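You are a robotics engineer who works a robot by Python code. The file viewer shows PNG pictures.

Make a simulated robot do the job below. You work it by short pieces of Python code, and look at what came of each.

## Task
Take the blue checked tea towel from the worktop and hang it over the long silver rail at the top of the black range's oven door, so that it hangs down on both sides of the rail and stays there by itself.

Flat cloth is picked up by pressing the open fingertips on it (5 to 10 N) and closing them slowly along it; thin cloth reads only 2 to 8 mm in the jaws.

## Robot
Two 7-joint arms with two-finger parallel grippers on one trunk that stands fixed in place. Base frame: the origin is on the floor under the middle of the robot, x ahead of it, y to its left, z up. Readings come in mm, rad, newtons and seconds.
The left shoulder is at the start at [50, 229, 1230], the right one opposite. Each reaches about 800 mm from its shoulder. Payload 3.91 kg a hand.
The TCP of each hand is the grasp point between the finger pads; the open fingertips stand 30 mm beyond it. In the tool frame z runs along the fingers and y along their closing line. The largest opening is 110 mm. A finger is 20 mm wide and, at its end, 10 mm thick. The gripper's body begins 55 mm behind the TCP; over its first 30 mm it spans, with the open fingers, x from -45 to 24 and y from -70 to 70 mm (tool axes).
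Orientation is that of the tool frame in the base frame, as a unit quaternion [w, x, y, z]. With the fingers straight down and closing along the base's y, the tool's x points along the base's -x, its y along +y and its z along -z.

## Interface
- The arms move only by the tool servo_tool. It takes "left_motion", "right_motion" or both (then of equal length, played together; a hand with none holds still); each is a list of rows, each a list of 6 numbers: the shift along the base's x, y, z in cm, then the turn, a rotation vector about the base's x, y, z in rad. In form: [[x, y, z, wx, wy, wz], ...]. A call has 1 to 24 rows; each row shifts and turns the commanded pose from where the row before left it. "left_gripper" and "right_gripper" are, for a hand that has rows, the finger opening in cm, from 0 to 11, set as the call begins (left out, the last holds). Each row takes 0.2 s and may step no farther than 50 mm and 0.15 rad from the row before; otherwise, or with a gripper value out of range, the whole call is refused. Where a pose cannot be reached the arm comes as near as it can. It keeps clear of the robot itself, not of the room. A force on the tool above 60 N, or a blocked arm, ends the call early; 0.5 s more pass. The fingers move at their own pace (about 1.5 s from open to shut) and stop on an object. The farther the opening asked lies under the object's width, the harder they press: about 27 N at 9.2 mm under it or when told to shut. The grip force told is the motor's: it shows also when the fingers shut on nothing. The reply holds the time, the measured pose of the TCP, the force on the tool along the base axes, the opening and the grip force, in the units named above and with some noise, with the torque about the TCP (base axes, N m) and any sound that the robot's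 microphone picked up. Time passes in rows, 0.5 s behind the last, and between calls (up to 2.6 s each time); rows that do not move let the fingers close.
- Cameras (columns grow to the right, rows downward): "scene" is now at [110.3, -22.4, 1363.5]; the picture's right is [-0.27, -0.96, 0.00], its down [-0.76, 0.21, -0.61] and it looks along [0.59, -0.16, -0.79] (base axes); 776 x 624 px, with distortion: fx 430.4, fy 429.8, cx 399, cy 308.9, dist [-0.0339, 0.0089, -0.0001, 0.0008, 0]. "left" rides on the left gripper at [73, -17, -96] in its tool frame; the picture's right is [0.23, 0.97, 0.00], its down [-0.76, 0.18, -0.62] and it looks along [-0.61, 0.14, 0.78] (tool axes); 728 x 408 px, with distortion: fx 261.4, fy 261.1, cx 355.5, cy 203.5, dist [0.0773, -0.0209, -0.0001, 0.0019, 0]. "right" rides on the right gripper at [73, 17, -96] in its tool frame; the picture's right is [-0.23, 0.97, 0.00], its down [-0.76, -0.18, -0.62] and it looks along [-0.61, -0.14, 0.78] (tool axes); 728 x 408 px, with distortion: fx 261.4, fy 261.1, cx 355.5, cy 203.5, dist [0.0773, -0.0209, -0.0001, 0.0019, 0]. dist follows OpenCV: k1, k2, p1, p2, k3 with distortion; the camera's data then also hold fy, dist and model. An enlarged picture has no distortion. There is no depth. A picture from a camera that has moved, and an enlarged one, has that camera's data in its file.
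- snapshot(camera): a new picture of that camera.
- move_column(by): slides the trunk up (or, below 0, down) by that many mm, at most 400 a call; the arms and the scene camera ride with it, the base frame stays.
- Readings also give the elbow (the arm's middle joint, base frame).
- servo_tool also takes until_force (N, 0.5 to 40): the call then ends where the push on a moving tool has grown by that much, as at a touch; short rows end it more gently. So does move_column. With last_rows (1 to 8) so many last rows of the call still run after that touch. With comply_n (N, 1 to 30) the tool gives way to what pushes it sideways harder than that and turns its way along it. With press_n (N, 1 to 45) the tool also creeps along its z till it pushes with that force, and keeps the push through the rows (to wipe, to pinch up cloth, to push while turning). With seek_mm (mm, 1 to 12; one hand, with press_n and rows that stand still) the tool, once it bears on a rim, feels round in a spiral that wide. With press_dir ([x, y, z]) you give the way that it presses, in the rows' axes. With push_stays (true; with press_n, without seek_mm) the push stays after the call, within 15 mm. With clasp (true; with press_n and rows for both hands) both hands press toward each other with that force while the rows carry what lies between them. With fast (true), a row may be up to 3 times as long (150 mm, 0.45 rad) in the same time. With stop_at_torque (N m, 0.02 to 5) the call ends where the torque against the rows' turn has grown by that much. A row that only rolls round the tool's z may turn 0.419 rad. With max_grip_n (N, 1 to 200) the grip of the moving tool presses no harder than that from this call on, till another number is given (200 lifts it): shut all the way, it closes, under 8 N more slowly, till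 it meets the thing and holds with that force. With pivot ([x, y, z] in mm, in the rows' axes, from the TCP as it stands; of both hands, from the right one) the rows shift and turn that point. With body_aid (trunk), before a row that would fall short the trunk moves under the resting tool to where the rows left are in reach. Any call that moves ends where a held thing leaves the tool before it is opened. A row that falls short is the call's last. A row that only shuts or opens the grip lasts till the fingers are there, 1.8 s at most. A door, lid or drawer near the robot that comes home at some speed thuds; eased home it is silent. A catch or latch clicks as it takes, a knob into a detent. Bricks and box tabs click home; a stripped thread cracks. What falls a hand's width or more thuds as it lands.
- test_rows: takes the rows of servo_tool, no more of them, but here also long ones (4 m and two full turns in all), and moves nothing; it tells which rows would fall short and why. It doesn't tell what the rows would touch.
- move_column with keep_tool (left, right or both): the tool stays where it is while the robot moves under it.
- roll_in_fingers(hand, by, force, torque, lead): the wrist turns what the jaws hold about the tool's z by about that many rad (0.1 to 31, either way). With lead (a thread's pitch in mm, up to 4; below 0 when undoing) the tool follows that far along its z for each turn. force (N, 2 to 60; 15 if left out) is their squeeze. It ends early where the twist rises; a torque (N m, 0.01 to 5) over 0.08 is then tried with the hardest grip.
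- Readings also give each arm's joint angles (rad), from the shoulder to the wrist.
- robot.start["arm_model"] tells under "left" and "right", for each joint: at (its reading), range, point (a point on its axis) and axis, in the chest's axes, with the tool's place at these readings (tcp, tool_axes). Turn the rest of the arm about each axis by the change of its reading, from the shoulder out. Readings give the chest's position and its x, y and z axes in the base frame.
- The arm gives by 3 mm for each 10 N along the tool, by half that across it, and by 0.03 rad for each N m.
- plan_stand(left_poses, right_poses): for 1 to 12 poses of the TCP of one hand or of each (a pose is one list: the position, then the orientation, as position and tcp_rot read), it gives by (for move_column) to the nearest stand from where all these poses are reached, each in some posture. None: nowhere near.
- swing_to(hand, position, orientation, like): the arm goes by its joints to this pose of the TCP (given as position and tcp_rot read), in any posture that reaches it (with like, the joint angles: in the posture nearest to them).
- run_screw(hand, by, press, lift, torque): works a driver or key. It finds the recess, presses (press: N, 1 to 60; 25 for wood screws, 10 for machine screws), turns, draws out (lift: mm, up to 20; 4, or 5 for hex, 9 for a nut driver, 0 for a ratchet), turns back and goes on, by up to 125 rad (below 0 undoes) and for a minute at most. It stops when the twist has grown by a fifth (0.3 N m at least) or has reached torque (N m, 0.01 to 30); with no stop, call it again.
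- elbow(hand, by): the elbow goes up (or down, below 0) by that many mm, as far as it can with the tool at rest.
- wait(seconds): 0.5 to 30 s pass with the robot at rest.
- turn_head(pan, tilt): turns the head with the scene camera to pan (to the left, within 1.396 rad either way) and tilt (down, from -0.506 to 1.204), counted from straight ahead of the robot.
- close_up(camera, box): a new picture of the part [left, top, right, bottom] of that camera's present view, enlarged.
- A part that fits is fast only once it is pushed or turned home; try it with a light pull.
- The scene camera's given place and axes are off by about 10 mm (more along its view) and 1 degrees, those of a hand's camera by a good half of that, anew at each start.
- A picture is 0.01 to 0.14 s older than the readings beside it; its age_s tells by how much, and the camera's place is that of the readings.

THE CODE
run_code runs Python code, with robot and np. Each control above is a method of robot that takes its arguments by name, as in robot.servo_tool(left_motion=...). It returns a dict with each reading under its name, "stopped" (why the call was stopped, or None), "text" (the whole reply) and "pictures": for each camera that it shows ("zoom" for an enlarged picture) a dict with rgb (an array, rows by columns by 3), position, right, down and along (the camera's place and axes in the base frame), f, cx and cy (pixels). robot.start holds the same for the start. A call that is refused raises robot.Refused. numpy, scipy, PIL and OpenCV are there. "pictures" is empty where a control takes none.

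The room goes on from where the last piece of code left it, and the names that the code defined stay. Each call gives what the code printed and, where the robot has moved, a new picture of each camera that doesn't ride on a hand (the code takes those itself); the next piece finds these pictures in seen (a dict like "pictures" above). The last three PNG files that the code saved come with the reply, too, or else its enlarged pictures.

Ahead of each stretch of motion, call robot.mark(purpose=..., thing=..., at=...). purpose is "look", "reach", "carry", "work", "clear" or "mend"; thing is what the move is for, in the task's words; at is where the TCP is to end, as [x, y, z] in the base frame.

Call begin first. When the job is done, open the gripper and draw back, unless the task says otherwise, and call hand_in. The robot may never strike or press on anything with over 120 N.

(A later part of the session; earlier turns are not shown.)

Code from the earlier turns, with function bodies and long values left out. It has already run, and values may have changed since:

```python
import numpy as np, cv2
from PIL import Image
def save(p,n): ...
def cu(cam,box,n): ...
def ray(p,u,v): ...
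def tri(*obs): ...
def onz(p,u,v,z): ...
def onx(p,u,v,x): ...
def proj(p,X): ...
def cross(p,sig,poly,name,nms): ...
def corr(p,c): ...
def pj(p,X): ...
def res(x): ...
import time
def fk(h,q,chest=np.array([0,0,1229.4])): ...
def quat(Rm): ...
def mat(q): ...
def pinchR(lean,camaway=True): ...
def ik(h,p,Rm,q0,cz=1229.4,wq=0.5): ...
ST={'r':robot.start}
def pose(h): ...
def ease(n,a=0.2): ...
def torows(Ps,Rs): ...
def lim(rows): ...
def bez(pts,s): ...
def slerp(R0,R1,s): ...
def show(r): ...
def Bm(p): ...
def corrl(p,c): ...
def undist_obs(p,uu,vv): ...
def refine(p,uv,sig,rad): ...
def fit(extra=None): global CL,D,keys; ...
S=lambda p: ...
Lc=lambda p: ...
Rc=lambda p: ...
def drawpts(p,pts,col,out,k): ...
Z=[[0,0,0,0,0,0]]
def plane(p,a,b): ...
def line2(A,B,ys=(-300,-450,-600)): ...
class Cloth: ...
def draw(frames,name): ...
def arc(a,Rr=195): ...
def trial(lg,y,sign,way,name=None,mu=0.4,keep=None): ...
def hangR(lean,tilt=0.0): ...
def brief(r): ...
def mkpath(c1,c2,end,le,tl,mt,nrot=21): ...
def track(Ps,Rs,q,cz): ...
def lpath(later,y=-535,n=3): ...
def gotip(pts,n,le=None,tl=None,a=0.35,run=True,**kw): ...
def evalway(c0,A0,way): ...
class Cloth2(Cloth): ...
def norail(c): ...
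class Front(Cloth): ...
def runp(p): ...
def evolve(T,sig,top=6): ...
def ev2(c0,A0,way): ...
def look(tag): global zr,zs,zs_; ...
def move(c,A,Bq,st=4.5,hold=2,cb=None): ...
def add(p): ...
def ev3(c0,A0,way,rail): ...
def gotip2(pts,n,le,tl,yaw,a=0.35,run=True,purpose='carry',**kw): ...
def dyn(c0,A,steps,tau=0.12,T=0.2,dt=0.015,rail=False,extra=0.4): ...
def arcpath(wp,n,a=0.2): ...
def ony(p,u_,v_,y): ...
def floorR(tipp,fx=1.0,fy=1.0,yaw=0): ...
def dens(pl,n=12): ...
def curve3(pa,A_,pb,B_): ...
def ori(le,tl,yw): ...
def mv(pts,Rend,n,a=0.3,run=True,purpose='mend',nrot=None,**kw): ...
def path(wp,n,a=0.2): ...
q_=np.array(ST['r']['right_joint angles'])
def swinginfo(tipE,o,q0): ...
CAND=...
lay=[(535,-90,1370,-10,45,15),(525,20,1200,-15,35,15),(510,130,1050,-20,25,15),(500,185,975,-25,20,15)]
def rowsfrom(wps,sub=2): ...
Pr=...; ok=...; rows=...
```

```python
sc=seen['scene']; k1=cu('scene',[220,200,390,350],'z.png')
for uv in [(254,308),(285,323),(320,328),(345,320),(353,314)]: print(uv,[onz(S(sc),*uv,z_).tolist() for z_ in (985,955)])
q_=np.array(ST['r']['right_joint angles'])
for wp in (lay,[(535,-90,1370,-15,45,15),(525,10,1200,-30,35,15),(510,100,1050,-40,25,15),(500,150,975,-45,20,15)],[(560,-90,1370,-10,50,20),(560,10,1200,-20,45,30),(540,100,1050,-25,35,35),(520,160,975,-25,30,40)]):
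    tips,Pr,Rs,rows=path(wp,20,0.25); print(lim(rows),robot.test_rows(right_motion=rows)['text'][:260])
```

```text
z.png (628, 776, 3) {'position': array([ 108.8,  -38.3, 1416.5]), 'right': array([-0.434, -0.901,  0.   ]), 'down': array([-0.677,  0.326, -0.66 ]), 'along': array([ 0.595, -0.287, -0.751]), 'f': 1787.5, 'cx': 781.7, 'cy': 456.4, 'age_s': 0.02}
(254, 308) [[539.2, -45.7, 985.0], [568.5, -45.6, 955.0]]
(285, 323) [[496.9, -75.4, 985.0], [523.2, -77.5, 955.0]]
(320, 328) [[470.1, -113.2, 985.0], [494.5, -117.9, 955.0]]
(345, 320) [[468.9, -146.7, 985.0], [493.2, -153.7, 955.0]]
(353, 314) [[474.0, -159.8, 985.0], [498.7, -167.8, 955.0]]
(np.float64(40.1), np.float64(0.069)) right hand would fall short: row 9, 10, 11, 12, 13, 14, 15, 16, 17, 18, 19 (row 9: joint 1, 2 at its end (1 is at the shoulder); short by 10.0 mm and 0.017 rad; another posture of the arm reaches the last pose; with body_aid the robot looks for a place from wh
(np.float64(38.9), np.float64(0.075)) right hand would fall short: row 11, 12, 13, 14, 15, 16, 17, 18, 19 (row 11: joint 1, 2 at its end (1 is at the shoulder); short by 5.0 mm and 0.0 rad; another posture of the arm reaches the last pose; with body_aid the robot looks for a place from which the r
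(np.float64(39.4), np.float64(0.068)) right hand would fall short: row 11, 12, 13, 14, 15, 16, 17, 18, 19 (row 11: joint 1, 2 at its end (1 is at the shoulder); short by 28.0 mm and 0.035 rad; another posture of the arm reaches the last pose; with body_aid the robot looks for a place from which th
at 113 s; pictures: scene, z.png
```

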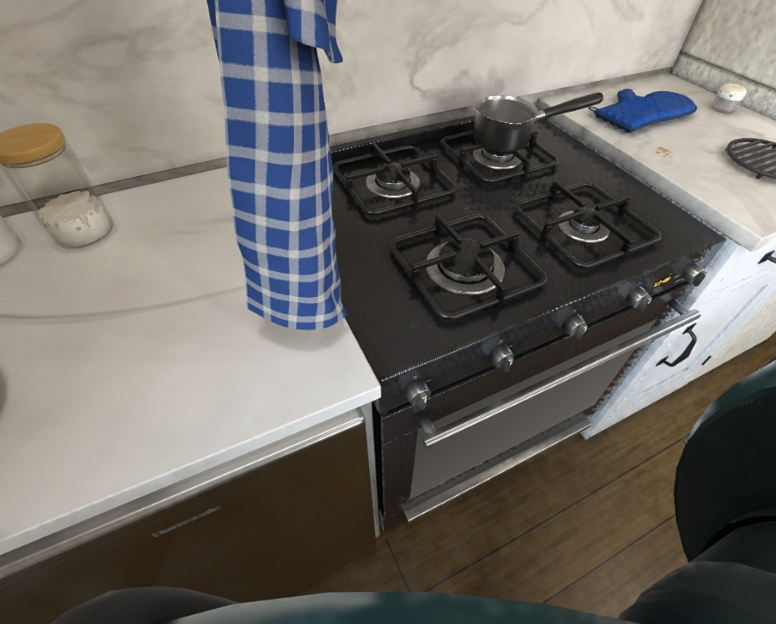

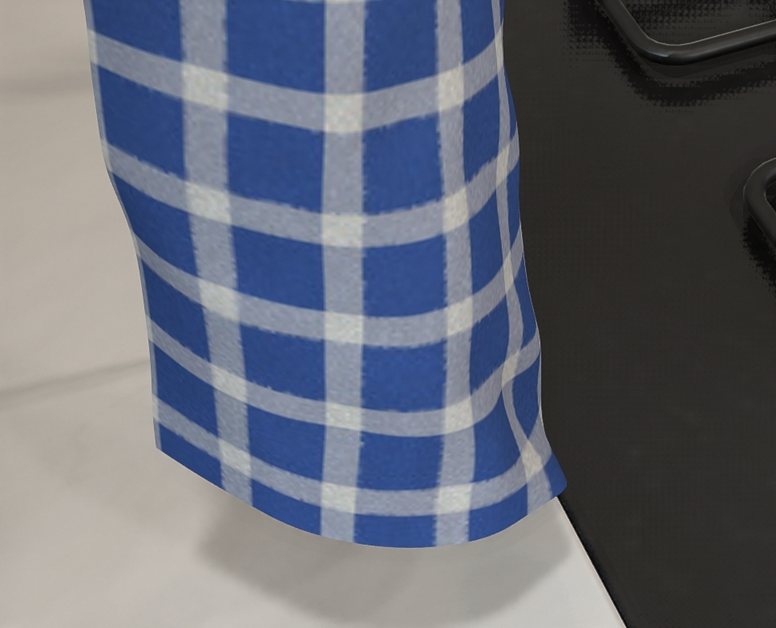

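```python
BEST=None
for A_,B_,oB in (((680,-105,1450),(490,45,1235),(-15,68,50)),((670,-105,1450),(490,35,1240),(-20,66,42)),((660,-105,1450),(490,20,1250),(-20,65,38)),((680,-105,1450),(490,60,1260),(-15,75,55))):
    mid=(np.array(A_)*0.55+np.array(B_)*0.45+[0,0,35]).tolist()
    wp=[(*A_,-8,66,20),(*mid,-12,66,(20+oB[2])/2),(*B_,*oB)]
    tips,Pr,Rs,rows=path(wp,24,0.2); t=robot.test_rows(right_motion=rows)['text']; print(A_,B_,lim(rows),t[:150])
    o=track(Pr,Rs,q_,1277); print(o[[8,16,24]].round(2))
```

```text
(680, -105, 1450) (490, 45, 1235) (np.float64(29.5), np.float64(0.065)) right hand would fall short: row 7 (row 7: joint 2 at its end (1 is at the shoulder); short by 19.0 mm and 0.035 rad; another posture of the arm reach
[[-1.04  2.57  1.57  1.25 -1.53  0.84  1.94  7.97]
 [-1.15  2.42  1.52  1.75 -1.41  0.57  1.87  0.  ]
 [-1.15  2.46  1.2   1.98 -1.6   0.16  1.98  0.  ]]
(670, -105, 1450) (490, 35, 1240) (np.float64(27.8), np.float64(0.051)) every row is in reach
[[-1.03  2.57  1.57  1.27 -1.53  0.86  1.96  2.24]
 [-1.15  2.41  1.55  1.8  -1.54  0.62  2.05  0.  ]
 [-1.15  2.43  1.23  2.   -1.71  0.24  2.15  0.  ]]
(660, -105, 1450) (490, 20, 1250) (np.float64(26.1), np.float64(0.045)) every row is in reach
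[[-0.88  2.57  1.33  1.31 -1.37  0.75  1.97  0.  ]
 [-0.94  2.4   1.31  1.83 -1.49  0.51  2.13  0.  ]
 [-1.12  2.39  1.25  2.05 -1.83  0.31  2.32  0.  ]]
(680, -105, 1450) (490, 60, 1260) (np.float64(29.2), np.float64(0.073)) right hand would fall short: row 7 (row 7: joint 2 at its end (1 is at the shoulder); short by 11.0 mm and 0.017 rad; another posture of the arm reach
[[-1.04  2.57  1.57  1.25 -1.53  0.84  1.94  7.86]
 [-1.15  2.44  1.54  1.69 -1.28  0.56  1.73  0.  ]
 [-1.15  2.48  1.19  1.93 -0.3   0.07  0.63  0.01]]
at 113 s; pictures: scene
```

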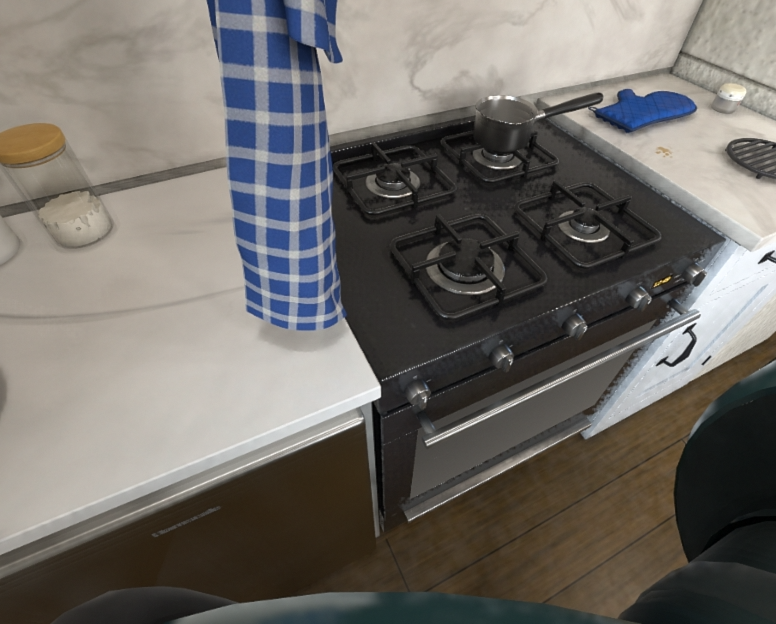

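```python
A_,B_,oB=(668,-105,1460),(490,35,1240),(-20,66,42)
mid=(np.array(A_)*0.55+np.array(B_)*0.45+[0,0,25]).tolist()
wp=[(*A_,-8,66,20),(*mid,-12,66,(20+oB[2])/2),(*B_,*oB)]
tips,Pr,Rs,rows=path(wp,24,0.2); t=robot.test_rows(right_motion=rows)['text']; print(lim(rows),t[:150])
if 'every row' in t:
    robot.mark(purpose='mend',thing='blue checked tea towel',at=[float(v) for v in Pr[-1]])
    brief(robot.servo_tool(right_motion=rows))
    pr16=robot.snapshot(camera='right')['pictures']['right']; save(pr16,'r1.png')
```

```text
(np.float64(28.0), np.float64(0.048)) right hand would fall short: row 7 (row 7: joint 2 at its end (1 is at the shoulder); short by 9.0 mm and 0.017 rad; another posture of the arm reache
at 113 s; pictures: scene
```

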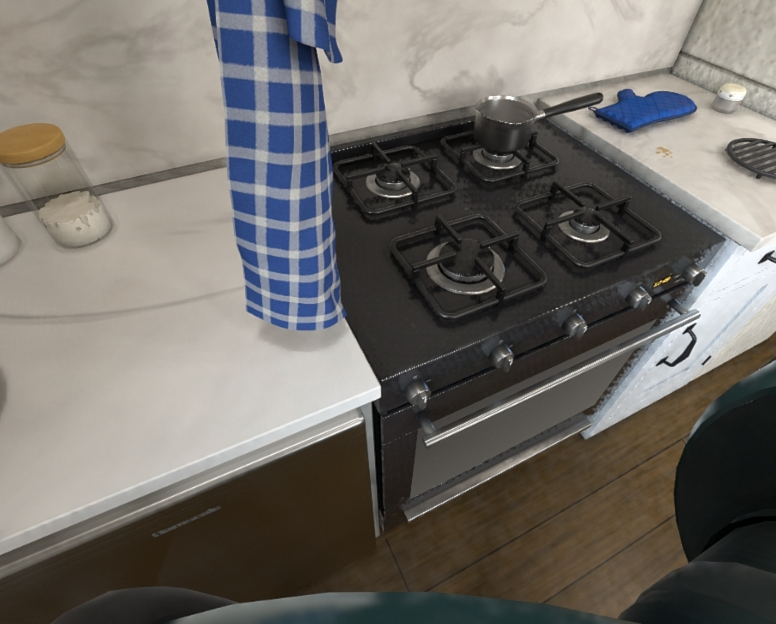

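```python
A_,B_,oB=(660,-105,1453),(490,35,1240),(-20,66,42)
mid=(np.array(A_)*0.55+np.array(B_)*0.45+[0,0,30]).tolist()
wp=[(*A_,-8,66,22),(*mid,-12,66,(22+oB[2])/2),(*B_,*oB)]
tips,Pr,Rs,rows=path(wp,24,0.2); t=robot.test_rows(right_motion=rows)['text']; print(lim(rows),t[:150])
if 'every row' in t:
    robot.mark(purpose='mend',thing='blue checked tea towel',at=[float(v) for v in Pr[-1]])
    brief(robot.servo_tool(right_motion=rows))
    pr16=robot.snapshot(camera='right')['pictures']['right']; save(pr16,'r1.png')
```

```text
(np.float64(26.8), np.float64(0.046)) every row is in reach
tip [ 487.8   34.1 1237.7] F [0.8, -0.4, -0.7] grip 3.5 7.6 q [-1.068, 2.449, 1.127, 2.016, -1.777, 0.169, 2.26] elbow [270.3, -412.3, 1395.7] None []
at 119 s; pictures: scene, r1.png
```

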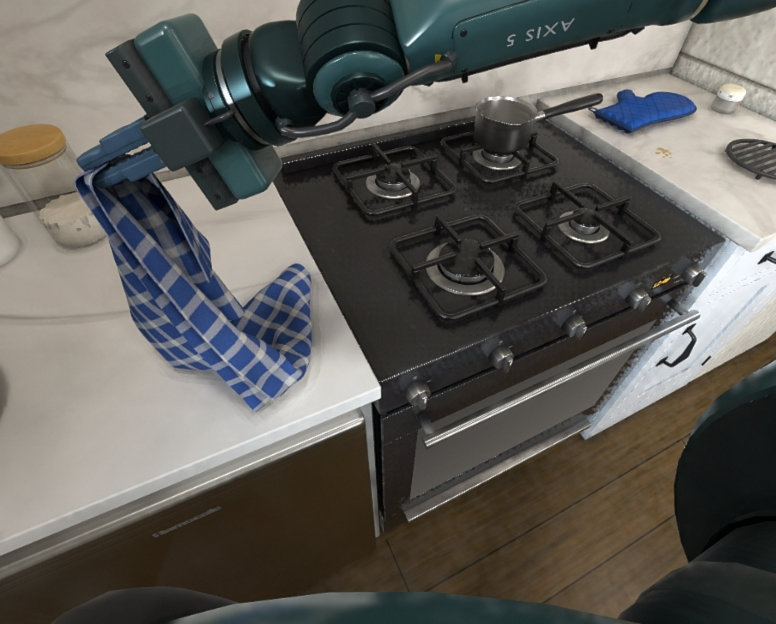

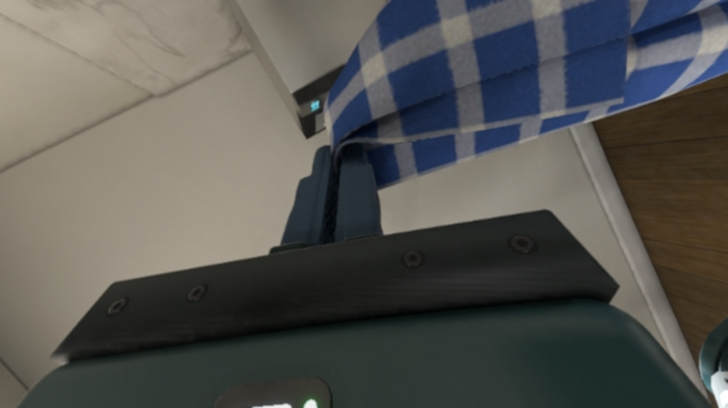

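```python
k2=cu('scene',[120,230,350,425],'z.png')
sc=seen['scene']
for uv in [(301,265),(311,290),(310,345),(305,375),(255,410),(240,315),(170,365)]: print(uv,onz(S(sc),*uv,922))
```

```text
z.png (628, 776, 3) {'position': array([ 108.7,  -38.3, 1418.1]), 'right': array([-0.434, -0.901,  0.   ]), 'down': array([-0.677,  0.326, -0.66 ]), 'along': array([ 0.595, -0.287, -0.751]), 'f': 1363.3, 'cx': 915.0, 'cy': 254.0, 'age_s': 0.033}
(301, 265) [ 663.7 -139.1  922. ]
(311, 290) [ 601.5 -135.9  922. ]
(310, 345) [ 499.3 -100.4  922. ]
(305, 375) [454.6 -78.5 922. ]
(255, 410) [431.7  -5.5 922. ]
(240, 315) [597.2 -23.3 922. ]
(170, 365) [548.1  83.1 922. ]
at 119 s; pictures: z.png
```

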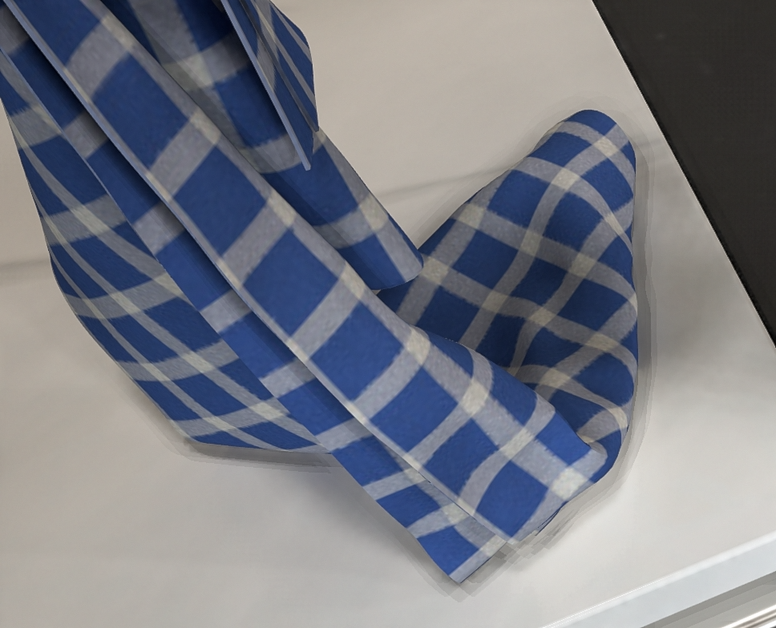

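```python
for tp,o in (([470,100,1235],(-15,72,62)),([480,90,1230],(-15,72,58)),([470,110,1260],(-10,78,66)),([485,80,1215],(-20,68,55))):
    print(tp,o,end=' '); mv([tp],ori(*o),8,run=False)
```

```text
[470, 100, 1235] (-15, 72, 62) (np.float64(11.4), np.float64(0.052)) right hand would fall short: row 6, 7 (row 6: joint 1, 2 at its end (1 is at the shoulder); short by 6.0 mm and 0.017 rad; another posture of the arm reaches the last pose; with body_aid the robot looks for a place from 
[480, 90, 1230] (-15, 72, 58) (np.float64(9.6), np.float64(0.041)) right hand would fall short: row 6 (row 6: joint 1, 2 at its end (1 is at the shoulder); short by 6.0 mm and 0.035 rad; another posture of the arm reaches the last pose; with body_aid the robot looks for a place from whi
[470, 110, 1260] (-10, 78, 66) (np.float64(13.3), np.float64(0.059)) right hand would fall short: row 6, 7 (row 6: joint 1, 2, 7 at its end (1 is at the shoulder); short by 8.0 mm and 0.035 rad; another posture of the arm reaches the last pose; with body_aid the robot looks for a place fr
[485, 80, 1215] (-20, 68, 55) (np.float64(8.8), np.float64(0.041)) right hand would fall short: row 7 (row 7: joint 1, 2 at its end (1 is at the shoulder); short by 6.0 mm and 0.017 rad; another posture of the arm reaches the last pose; with body_aid the robot looks for a place from whi
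at 119 s; pictures: scene
```

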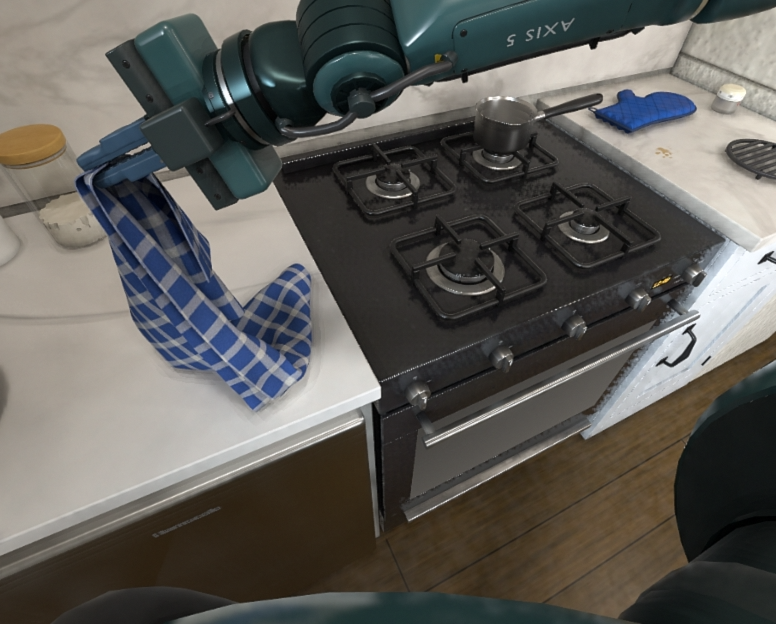

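```python
pr,Rr=pose('right')
robot.mark(purpose='mend',thing='blue checked tea towel',at=[float(v) for v in pr+[0,0,-200]])
brief(robot.move_column(by=-190))
sc=seen['scene']; k3=cu('scene',[60,130,360,370],'z.png')
pl17=robot.snapshot(camera='left')['pictures']['left']; save(pl17,'l1.png')
```

```text
tip [ 488.6   33.9 1049.7] F [0.0, 0.5, -0.2] grip 3.5 7.2 q [-1.065, 2.447, 1.129, 2.014, -1.761, 0.171, 2.246] elbow [271.1, -410.7, 1203.4] None []
z.png (628, 776, 3) {'position': array([ 108.7,  -38.3, 1227.1]), 'right': array([-0.434, -0.901,  0.   ]), 'down': array([-0.676,  0.326, -0.66 ]), 'along': array([ 0.595, -0.287, -0.751]), 'f': 1083.5, 'cx': 874.3, 'cy': 466.3, 'age_s': 0.038}
at 122 s; pictures: scene, z.png, l1.png
```

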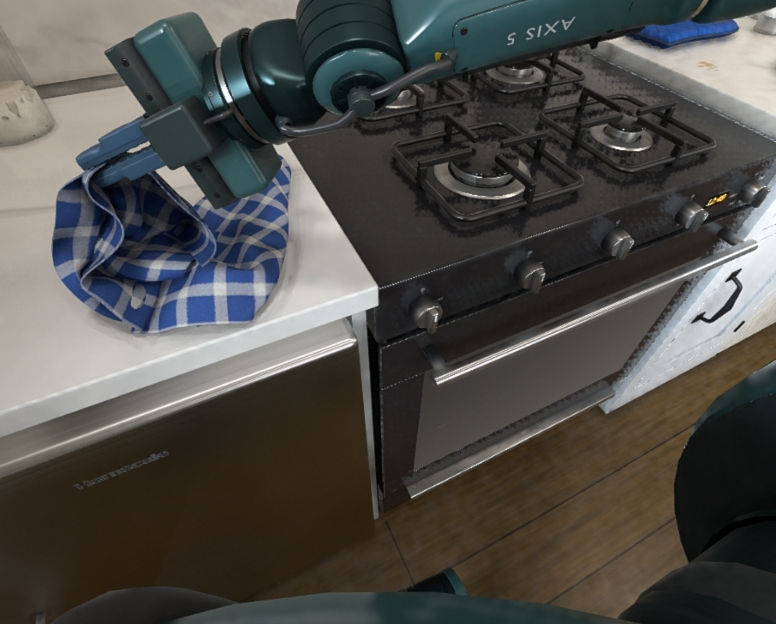

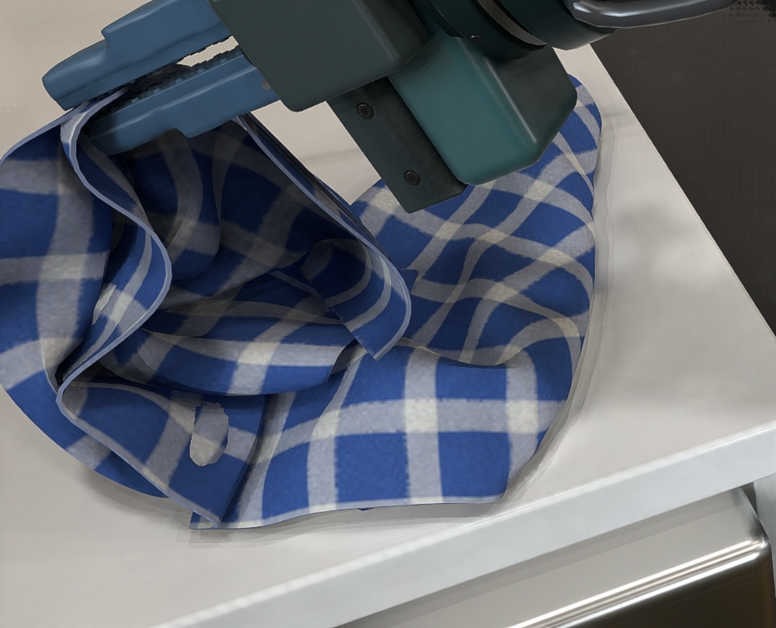

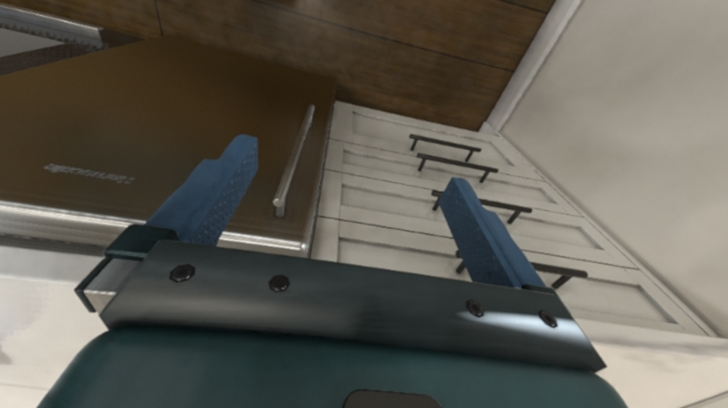

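```python
ok=False
for tp in ([525,22,1018],[520,15,1020],[510,15,1022]):
    if mv([tp],ori(-18,64,40),5,run=False): ok=True; break
if ok:
    mv([tp],ori(-18,64,40),5)
    pr,Rr=pose('right'); t0_=pr+30*Rr[:,2]; s=ease(10,0.3)
    tips=bez([t0_,t0_+[-10,-30,70],[470,-230,1130]],s); Rs=slerp(Rr,ori(-10,45,25),s); rows=Z*3+torows(tips-30*Rs[:,:,2],Rs)
    t=robot.test_rows(right_motion=rows)['text']; print(lim(rows),t[:200])
    if 'every row' in t:
        robot.mark(purpose='mend',thing='blue checked tea towel',at=[470,-230,1150])
        brief(robot.servo_tool(right_motion=rows,right_gripper=5.0))
        k4=cu('scene',[20,130,320,370],'z.png')
```

```text
(np.float64(13.1), np.float64(0.02)) every row is in reach
(np.float64(13.1), np.float64(0.02)) every row is in reach
tip [ 522.7   22.5 1015.9] F [0.4, -0.1, -0.2] grip 3.5 7.8 q [-1.155, 2.47, 1.122, 1.922, -1.834, 0.176, 2.267] elbow [288.4, -407.9, 1183.1] None []
(np.float64(49.9), np.float64(0.073)) every row is in reach
tip [ 471.2 -231.4 1131.3] F [0.1, -0.3, -0.3] grip 49.7 0.1 q [-0.618, 1.934, 1.136, 1.962, -1.152, 1.082, 1.824] elbow [132.2, -511.1, 1185.6] None []
z.png (628, 776, 3) {'position': array([ 108.7,  -38.3, 1226.5]), 'right': array([-0.434, -0.901,  0.   ]), 'down': array([-0.677,  0.326, -0.66 ]), 'along': array([ 0.595, -0.287, -0.751]), 'f': 1076.0, 'cx': 973.9, 'cy': 465.7, 'age_s': 0.023}
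at 128 s; pictures: scene, z.png
```

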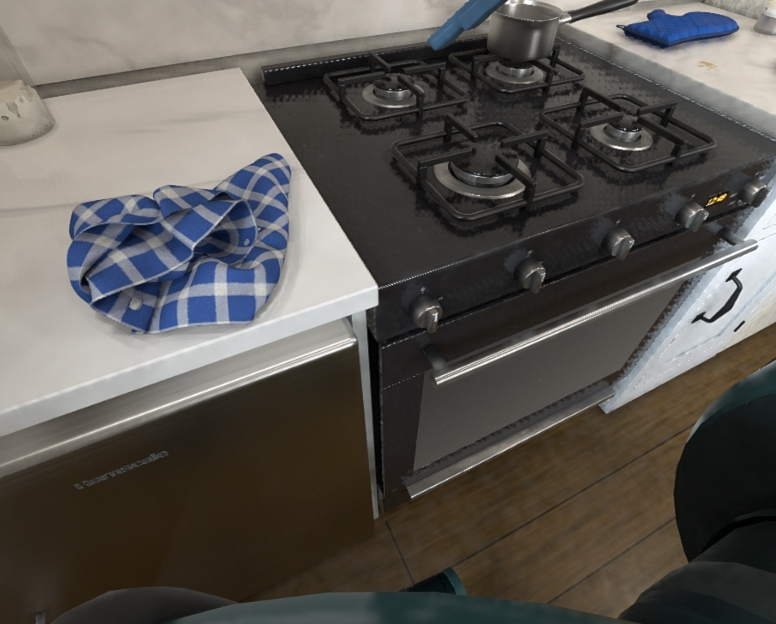

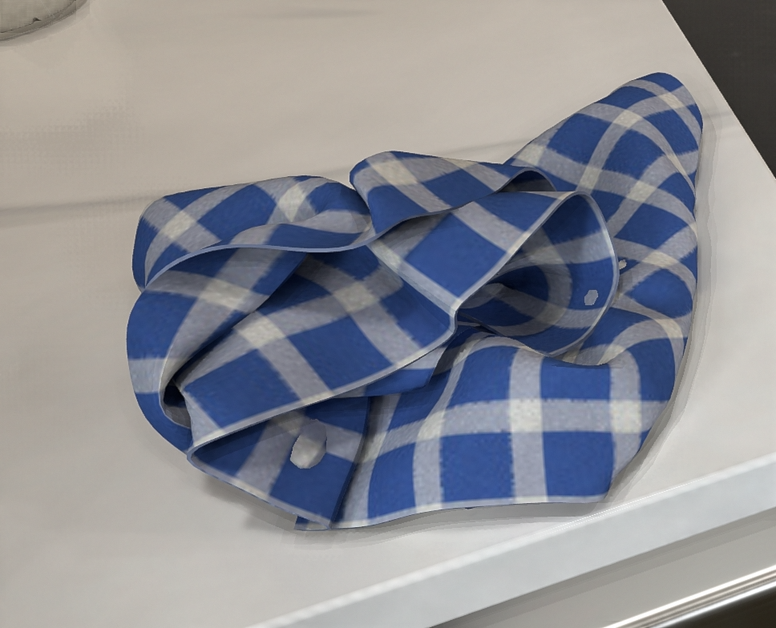

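```python
k5=cu('scene',[170,180,280,280],'z2.png')
def draw2(frames,name):
    ims=[]
    for x,I in frames:
        im=np.full((760,420,3),255,np.uint8); k=0.7; ym=x[:,1].mean()
        f=lambda p:(int((p[0]-200)*k),int((1430-p[2])*k)); g=lambda p:(int(310+(-p[1]+ym)*k),int((1430-p[2])*k))
        cv2.polylines(im,[np.array([f((500,0,882)),f((425,0,882)),f((423,0,779)),f((418,0,779)),f((418,0,380))])],False,(0,0,0),1)
        cv2.rectangle(im,f((389,0,850)),f((423,0,812)),(150,150,150),1); cv2.circle(im,f((367,0,742)),8,(0,0,0),1)
        for F in (f,g):
            for j,col in ((0,(255,0,0)),(I.shape[1]//4,(255,170,0)),(I.shape[1]//2,(0,0,255)),(3*I.shape[1]//4,(0,200,200)),(-1,(0,160,0))): cv2.polylines(im,[np.array([F(p) for p in x[I[:,j]]])],False,col,1)
            for r_ in (0,-1): cv2.polylines(im,[np.array([F(p) for p in x[I[r_]]])],False,(120,0,120),2)
        ims.append(im)
    Image.fromarray(np.concatenate(ims,1)).save(name)
t0=time.time(); frs=[]
for lg,tilt in ((15,0.0),(15,0.9),(19,0.9)):
    c=Cloth(lg=lg,Ln=636,mu=0.4); c.obst=False; A=[320,-387,1405,tilt,0]; c.init(A[:3],-1)
    for i in range(50): c.step(c.tg(A[:3],*A[3:]),dt=0.08,damp=4,its=5)
    h=c.x[c.I[-1]]; print(lg,tilt,'free',h[::3,0].round(),h[[0,9,18],1].round(),h[[0,9,18],2].round()); frs.append((c.x.copy(),c.I)); c.obst=True
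    for x in (370,400,430,460,500):
        Bq=[x,-387,1405,tilt,0]; move(c,A,Bq,st=3,hold=8); A=Bq; h=c.x[c.I[-1]]; print('  ',x,h[::3,0].round(),h[[0,9,18],2].round())
draw2(frs,'a.png'); print(time.time()-t0)
```

```text
z2.png (628, 776, 3) {'position': array([ 108.7,  -38.3, 1226.5]), 'right': array([-0.434, -0.901,  0.   ]), 'down': array([-0.677,  0.326, -0.66 ]), 'along': array([ 0.595, -0.287, -0.751]), 'f': 2660.8, 'cx': 1474.1, 'cy': 807.7, 'age_s': 0.023}
15 0.0 free [292. 328. 362. 380. 362. 328. 292.] [-426. -387. -348.] [770. 777. 770.]
   370 [333. 369. 392. 385. 392. 369. 333.] [772. 775. 772.]
   400 [368. 395. 394. 378. 394. 395. 368.] [774. 779. 774.]
   430 [400. 408. 395. 377. 395. 408. 400.] [775. 782. 775.]
   460 [415. 408. 392. 377. 392. 408. 415.] [776. 784. 776.]
   500 [408. 401. 391. 384. 391. 401. 408.] [787. 786. 787.]
15 0.9 free [301. 337. 371. 388. 371. 337. 301.] [-425. -387. -349.] [768. 777. 768.]
   370 [342. 378. 394. 382. 394. 378. 342.] [771. 776. 771.]
   400 [376. 402. 396. 378. 396. 402. 376.] [773. 779. 773.]
   430 [404. 409. 395. 377. 395. 409. 404.] [774. 781. 774.]
   460 [415. 409. 393. 377. 393. 409. 415.] [776. 784. 776.]
   500 [407. 401. 391. 383. 391. 401. 407.] [787. 786. 787.]
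19 0.9 free [304. 338. 369. 384. 369. 338. 304.] [-447. -387. -327.] [769. 777. 769.]
   370 [355. 378. 390. 389. 390. 378. 355.] [774. 774. 774.]
   400 [391. 395. 388. 378. 388. 395. 391.] [775. 778. 775.]
   430 [411. 403. 390. 379. 390. 403. 411.] [774. 780. 774.]
   460 [413. 405. 391. 381. 391. 405. 413.] [776. 781. 776.]
   500 [405. 399. 389. 382. 389. 399. 405.] [785. 786. 785.]
15.332596778869629
at 128 s; pictures: z2.png, a.png
```

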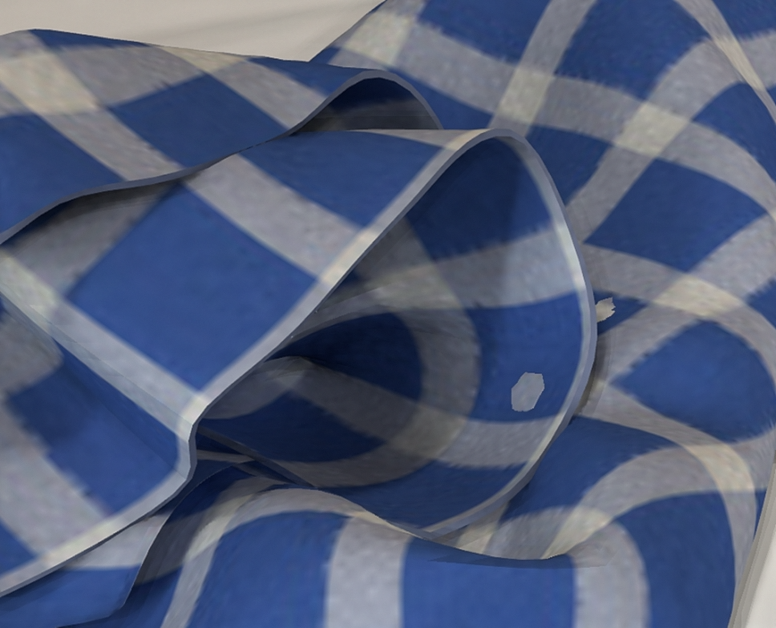

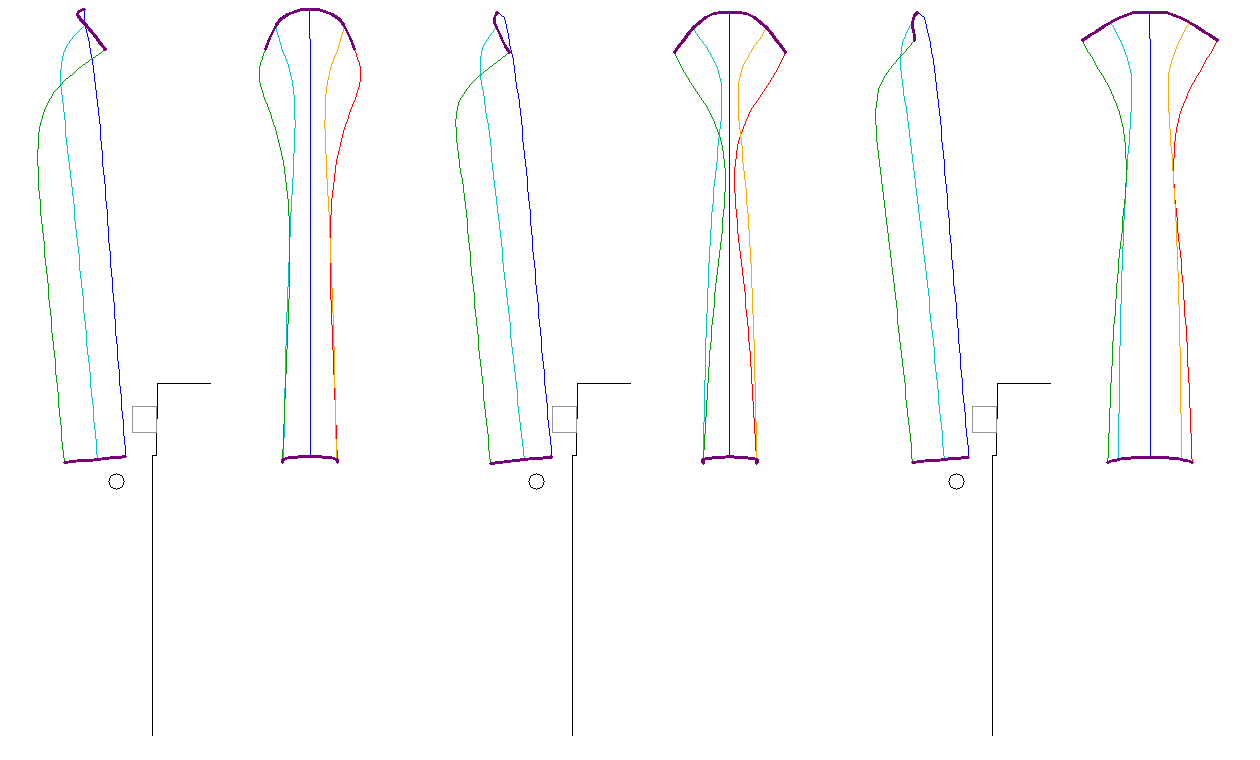

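```python
def frame(z,y):
    z=np.array(z,float); z/=np.linalg.norm(z); y=np.array(y,float); y-=z*(y@z); y/=np.linalg.norm(y); return np.stack([np.cross(y,z),y,z],1)
def briefL(r): ST['r']=r; p,Rm=pose('left'); print('Ltip',(p+30*Rm[:,2]).round(1),'F',r['left_wrist_force'],'grip',r['left_gripper_width'],r['left_finger_force'],'q',r['left_joint angles'],'elbow',r['left_elbow'],r['stopped'])
def rowsH(h,pts,Rend,n,a=0.3,nrot=None):
    p_,R_=pose(h); t0_=p_+30*R_[:,2]; s=ease(n,a); sr=s if nrot is None else np.r_[ease(nrot,a),np.ones(n-nrot)]
    tips=bez([t0_]+pts,s); Rs=slerp(R_,Rend,sr); Pr=tips-30*Rs[:,:,2]; return torows(Pr,Rs),Pr
for uv,z_ in (((425,535),945),((595,330),965),((500,135),995)): print(onz(S(k5),*uv,z_))
RL=frame([0.42,-0.15,-0.9],[0.3,0.95,0])
rowsL,PL=rowsH('left',[[300,330,1100],[400,100,1130],[455,-35,1065]],RL,18)
t=robot.test_rows(left_motion=rowsL)['text']; print(lim(rowsL),t)
if 'every row' in t:
    robot.mark(purpose='mend',thing='blue checked tea towel',at=[float(v) for v in PL[-1]])
    briefL(robot.servo_tool(left_motion=rowsL,left_gripper=4.5))
    pl18=robot.snapshot(camera='left')['pictures']['left']; save(pl18,'l1.png'); m1=cu('left',[240,0,480,200],'z.png')
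```

```text
[455.7 -38.7 945. ]
[466.6 -71.7 965. ]
[476.1 -67.3 995. ]
(np.float64(46.8), np.float64(0.044)) every row is in reach
Ltip [ 455.2  -35.  1063.5] F [-0.3, 0.7, 1.0] grip 44.5 0.1 q [1.929, 0.264, -1.407, 1.728, -1.602, 1.576, -1.955] elbow [336.1, 292.7, 1197.9] None
z.png (409, 728, 3) {'position': array([ 336.8,  -14.4, 1145.2]), 'right': array([ 0.099,  0.988, -0.12 ]), 'down': array([0.45 , 0.064, 0.891]), 'along': array([ 0.888, -0.142, -0.438]), 'f': 553.6, 'cx': 355.4, 'cy': 415.9, 'age_s': 0.041}
at 132 s; pictures: scene, l1.png, z.png
```

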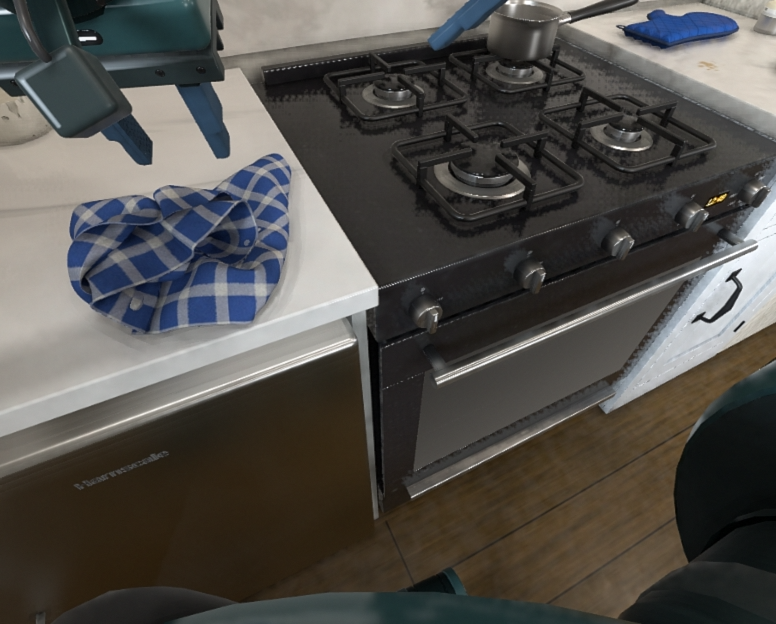

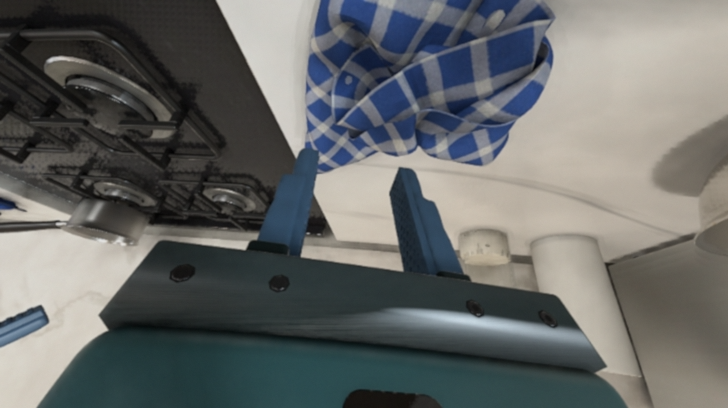

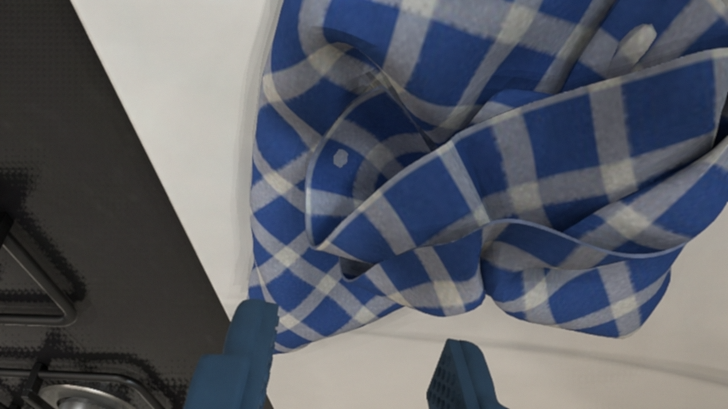

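```python
m2=cu('left',[320,30,410,150],'z.png')
for nm,a,b in (('spot',(341,158),(528,392)),('corner',(385,88),(425,535)),('rim mid',(306,195),(588,275)),('rim low',(322,140),(585,400)),('top',(316,248),(505,133)),('leaf2 top',(347,279),(385,75)),('kink',(447,143),(197,418)),('hem',(440,148),(205,432))): print(nm,tri((Lc(m1),*a),(S(k5),*b)))
```

```text
z.png (409, 728, 3) {'position': array([ 336.8,  -14.4, 1145.2]), 'right': array([ 0.099,  0.988, -0.12 ]), 'down': array([0.45 , 0.064, 0.891]), 'along': array([ 0.888, -0.142, -0.438]), 'f': 923.4, 'cx': 330.9, 'cy': 596.3, 'age_s': 0.041}
spot (array([497.5, -61.2, 933.6]), [0.4, 0.4])
corner (array([461.8, -39. , 940.2]), [0.5, 0.5])
rim mid (array([505.8, -76.5, 947.2]), [0.7, 0.7])
rim low (array([486. , -68.3, 937.5]), [0.3, 0.3])
top (array([515.6, -70.5, 969.9]), [0.2, 0.2])
leaf2 top (array([525. , -56.2, 979.1]), [0.4, 0.4])
kink (array([462.5, -15.2, 971. ]), [0.2, 0.2])
hem (array([469.7, -16.2, 963.4]), [1.3, 1.3])
at 132 s; pictures: z.png
```

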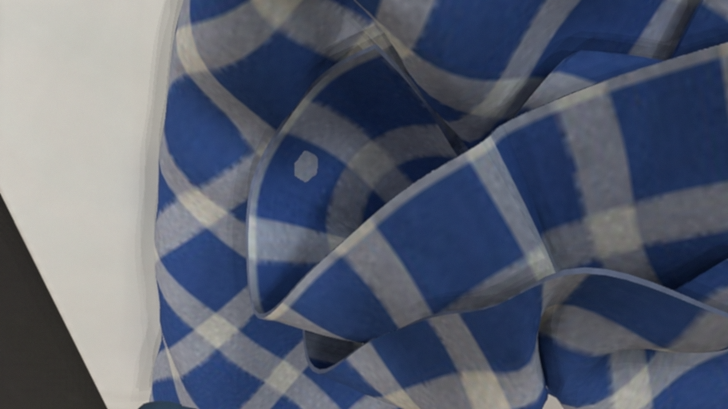

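```python
for nm,a,b in (('outer cross',(443,293),(385,178)),('outer stripe edge',(425,251),(425,215)),('outer edge mid',(487,225),(372,240)),('inner stripe',(375,205),(515,243)),('inner cross',(410,250),(462,212)),('outer back corner',(487,300),(352,180)),('outer edge2',(388,268),(495,190))): print(nm,tri((Lc(m1),*a),(S(k4),*b)))
print(curve3(Lc(m1),[(347,279),(375,265),(410,252),(450,240),(485,226),(520,221),(580,242)],S(k4),[(553,188),(535,170),(505,183),(470,205),(420,215),(375,238),(340,248),(250,248),(180,262)]))
print(curve3(Lc(m1),[(400,305),(445,316),(480,305)],S(k4),[(520,165),(450,157),(390,151),(355,168),(352,185)]))
```

```text
outer cross (array([ 498. ,  -10.6, 1006.3]), [3.0, 3.0])
outer stripe edge (array([488. , -18.4, 995.1]), [2.8, 2.8])
outer edge mid (array([473.2,   0.7, 998.4]), [0.6, 0.6])
inner stripe (array([485.5, -41. , 975.7]), [0.5, 0.5])
inner cross (array([502.7, -27.1, 982.3]), [0.5, 0.5])
outer back corner (array([516.9,   4.7, 995.8]), [0.2, 0.2])
outer edge2 (array([524.2, -39.1, 973.9]), [0.9, 0.9])
[([527.0, -57.0, 977.0], 0.3), ([510.0, -42.0, 984.0], 0.2), ([501.0, -27.0, 985.0], 0.0), ([482.0, -12.0, 997.0], 0.0), ([473.0, -1.0, 999.0], 0.3), ([469.0, 10.0, 1001.0], 0.1), ([477.0, 32.0, 1002.0], 0.4)]
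[([547.0, -34.0, 976.0], 0.3), ([525.0, -12.0, 998.0], 0.1), ([512.0, 2.0, 1002.0], 0.1)]
at 132 s; pictures: none, as the robot has not moved
```

```python
RL=frame([0.05,-0.05,-1],[0.74,0.67,0])
rowsL,PL=rowsH('left',[[505,-22,1085],[510,-20,1040],[511,-20,958]],RL,13,nrot=9)
t=robot.test_rows(left_motion=rowsL)['text']; print(lim(rowsL),t)
if 'every row' in t and lim(rowsL)[1]<0.15:
    robot.mark(purpose='mend',thing='blue checked tea towel',at=[float(v) for v in PL[-1]])
    briefL(robot.servo_tool(left_motion=rowsL,left_gripper=9.0))
    m3=cu('left',[220,0,520,240],'z.png'); k6=cu('scene',[60,130,320,350],'z2.png')
```

```text
(np.float64(20.2), np.float64(0.103)) every row is in reach
Ltip [510.8 -20.  958.6] F [0.3, 0.5, 0.2] grip 89.5 0.1 q [1.716, 0.141, -1.489, 1.272, -1.497, 1.642, -2.84] elbow [357.9, 252.7, 1133.7] None
z.png (409, 728, 3) {'position': array([ 442.3,   27.9, 1079.4]), 'right': array([ 0.573,  0.82 , -0.006]), 'down': array([ 0.602, -0.416,  0.682]), 'along': array([ 0.556, -0.394, -0.732]), 'f': 458.8, 'cx': 340.8, 'cy': 344.6, 'age_s': 0.037}
z2.png (628, 776, 3) {'position': array([ 108.7,  -38.3, 1226.9]), 'right': array([-0.434, -0.901,  0.   ]), 'down': array([-0.676,  0.326, -0.66 ]), 'along': array([ 0.595, -0.287, -0.751]), 'f': 1200.3, 'cx': 982.6, 'cy': 511.3, 'age_s': 0.014}
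at 135 s; pictures: scene, z.png, z2.png
```

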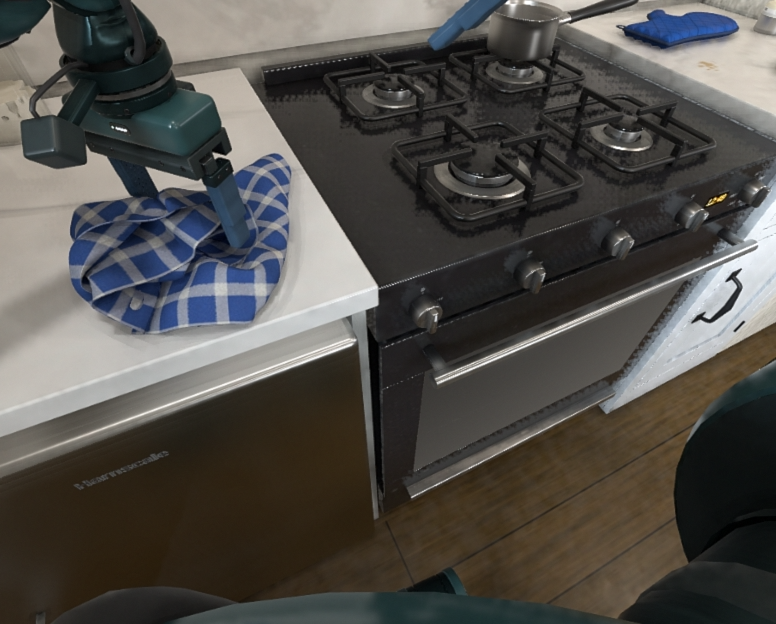

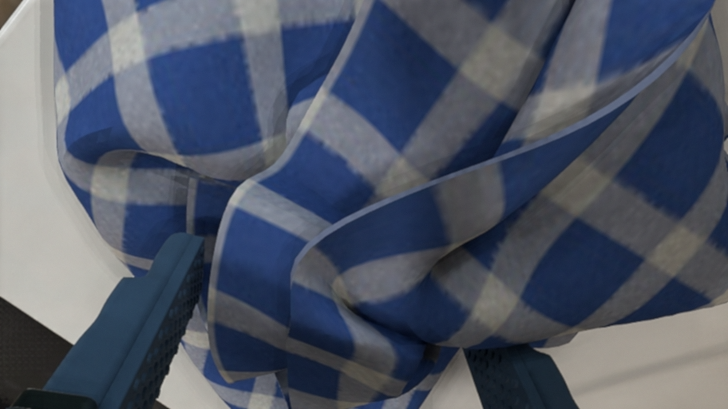

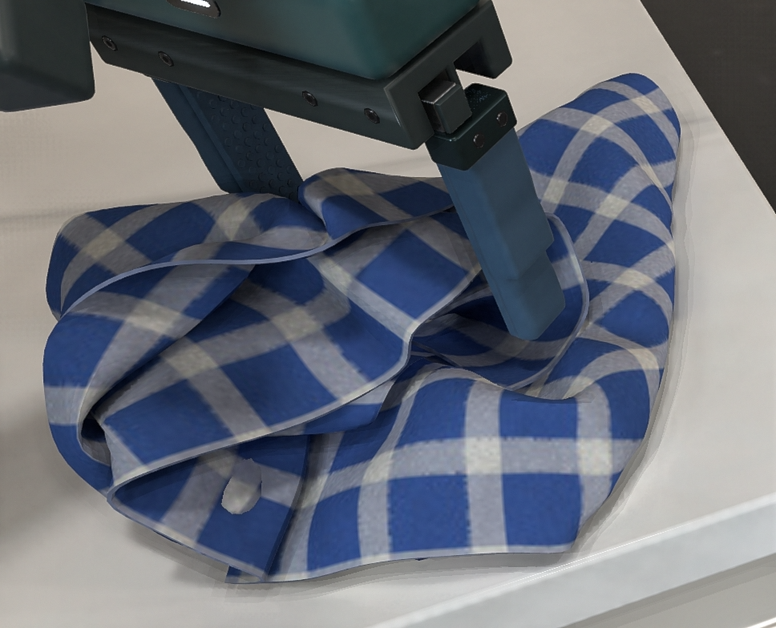

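```python
from PIL import Image
P={}
for c in ['scene','left','right']:
    r=robot.snapshot(camera=c)
    P[c]=r['pictures'][c]
    Image.fromarray(P[c]['rgb']).save(f'/tmp/{c}.png')
```

```text
at 135 s; pictures: scene.png, left.png, right.png
```

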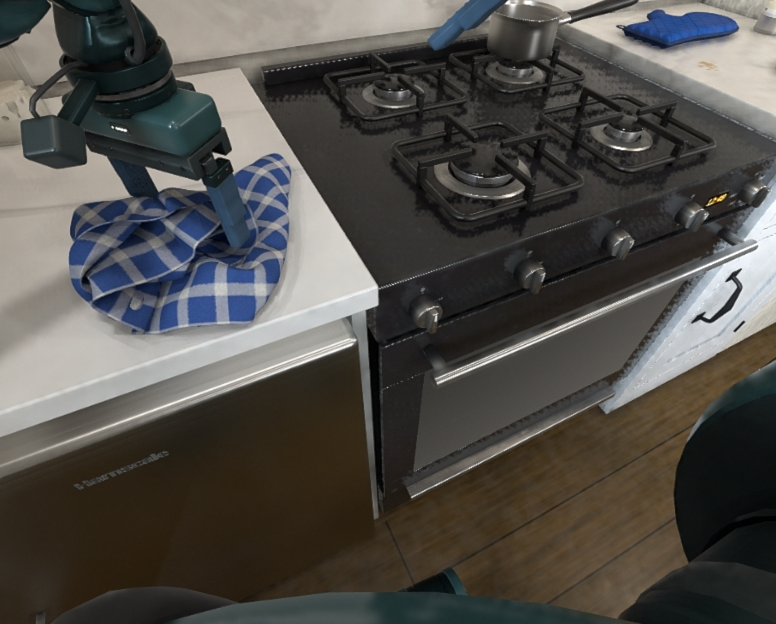

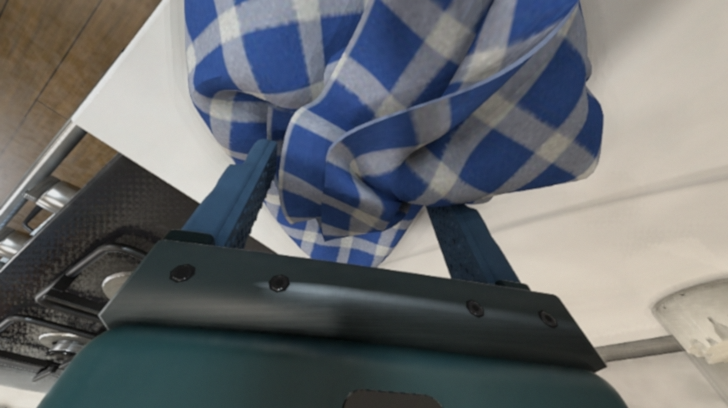

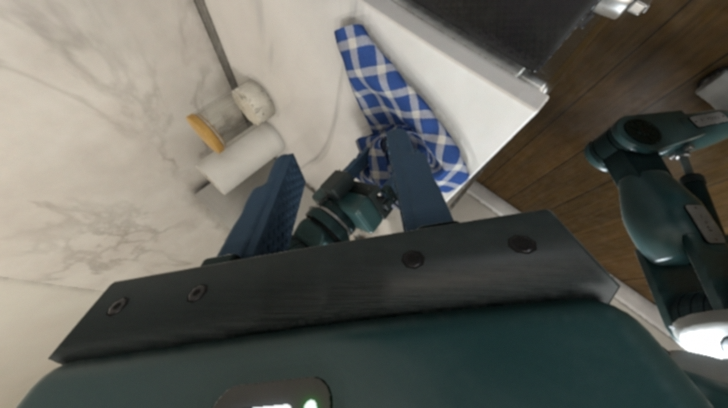

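```python
print(Z)
robot.mark(purpose='mend',thing='blue checked tea towel',at=[509,-18.5,988.5])
r=robot.servo_tool(left_motion=[[0,0,0,0,0,0]]*2,left_gripper=0)
briefL(r); print(r['text'])
for c in r['pictures']: save(r['pictures'][c],f'/tmp/{c}.png')
P['left']=robot.snapshot(camera='left')['pictures']['left']; save(P['left'],'/tmp/left.png')
```

```text
[[0, 0, 0, 0, 0, 0]]
Ltip [511.  -19.4 958.7] F [-0.5, -0.5, -0.4] grip 4.5 5.5 q [1.716, 0.136, -1.489, 1.262, -1.492, 1.649, -2.843] elbow [356.6, 249.3, 1136.4] None
t: 140.7
left_position: [509.4, -18.1, 988.6]
left_tcp_rot: [0.033, 0.407, 0.913, -0.009]
left_wrist_force: [-0.5, -0.5, -0.4]
left_mean force: [-0.02, 0.1, 0.07]
left_torque: [0.01, 0.02, 0.0]
left_gripper_width: 4.5
left_finger_force: 5.5
left_joint angles: [1.716, 0.136, -1.489, 1.262, -1.492, 1.649, -2.843]
left_elbow: [356.6, 249.3, 1136.4]
right_position: [454.5, -244.9, 1152.7]
right_tcp_rot: [-0.364, 0.795, -0.466, 0.136]
right_wrist_force: [0.1, -0.2, 0.0]
right_mean force: [0.1, -0.03, 0.08]
right_torque: [0.0, 0.0, -0.06]
right_gripper_width: 49.7
right_finger_force: 0.0
right_joint angles: [-0.618, 1.934, 1.136, 1.963, -1.152, 1.082, 1.826]
right_elbow: [130.1, -514.3, 1187.1]
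left joints allow a turn about the tool's z of: [0.0, -5.934]
trunk travel left (down, up): [-308.0, 195.0]
chest position: [0.0, -0.7, 1088.6]
chest axes: [[1.0, 0.0, 0.0], [0.0, 1.0, 0.0], [0.0, 0.0, 1.0]]
head pan, tilt: [-0.449, 0.85]
at 141 s; pictures: scene, left.png
```

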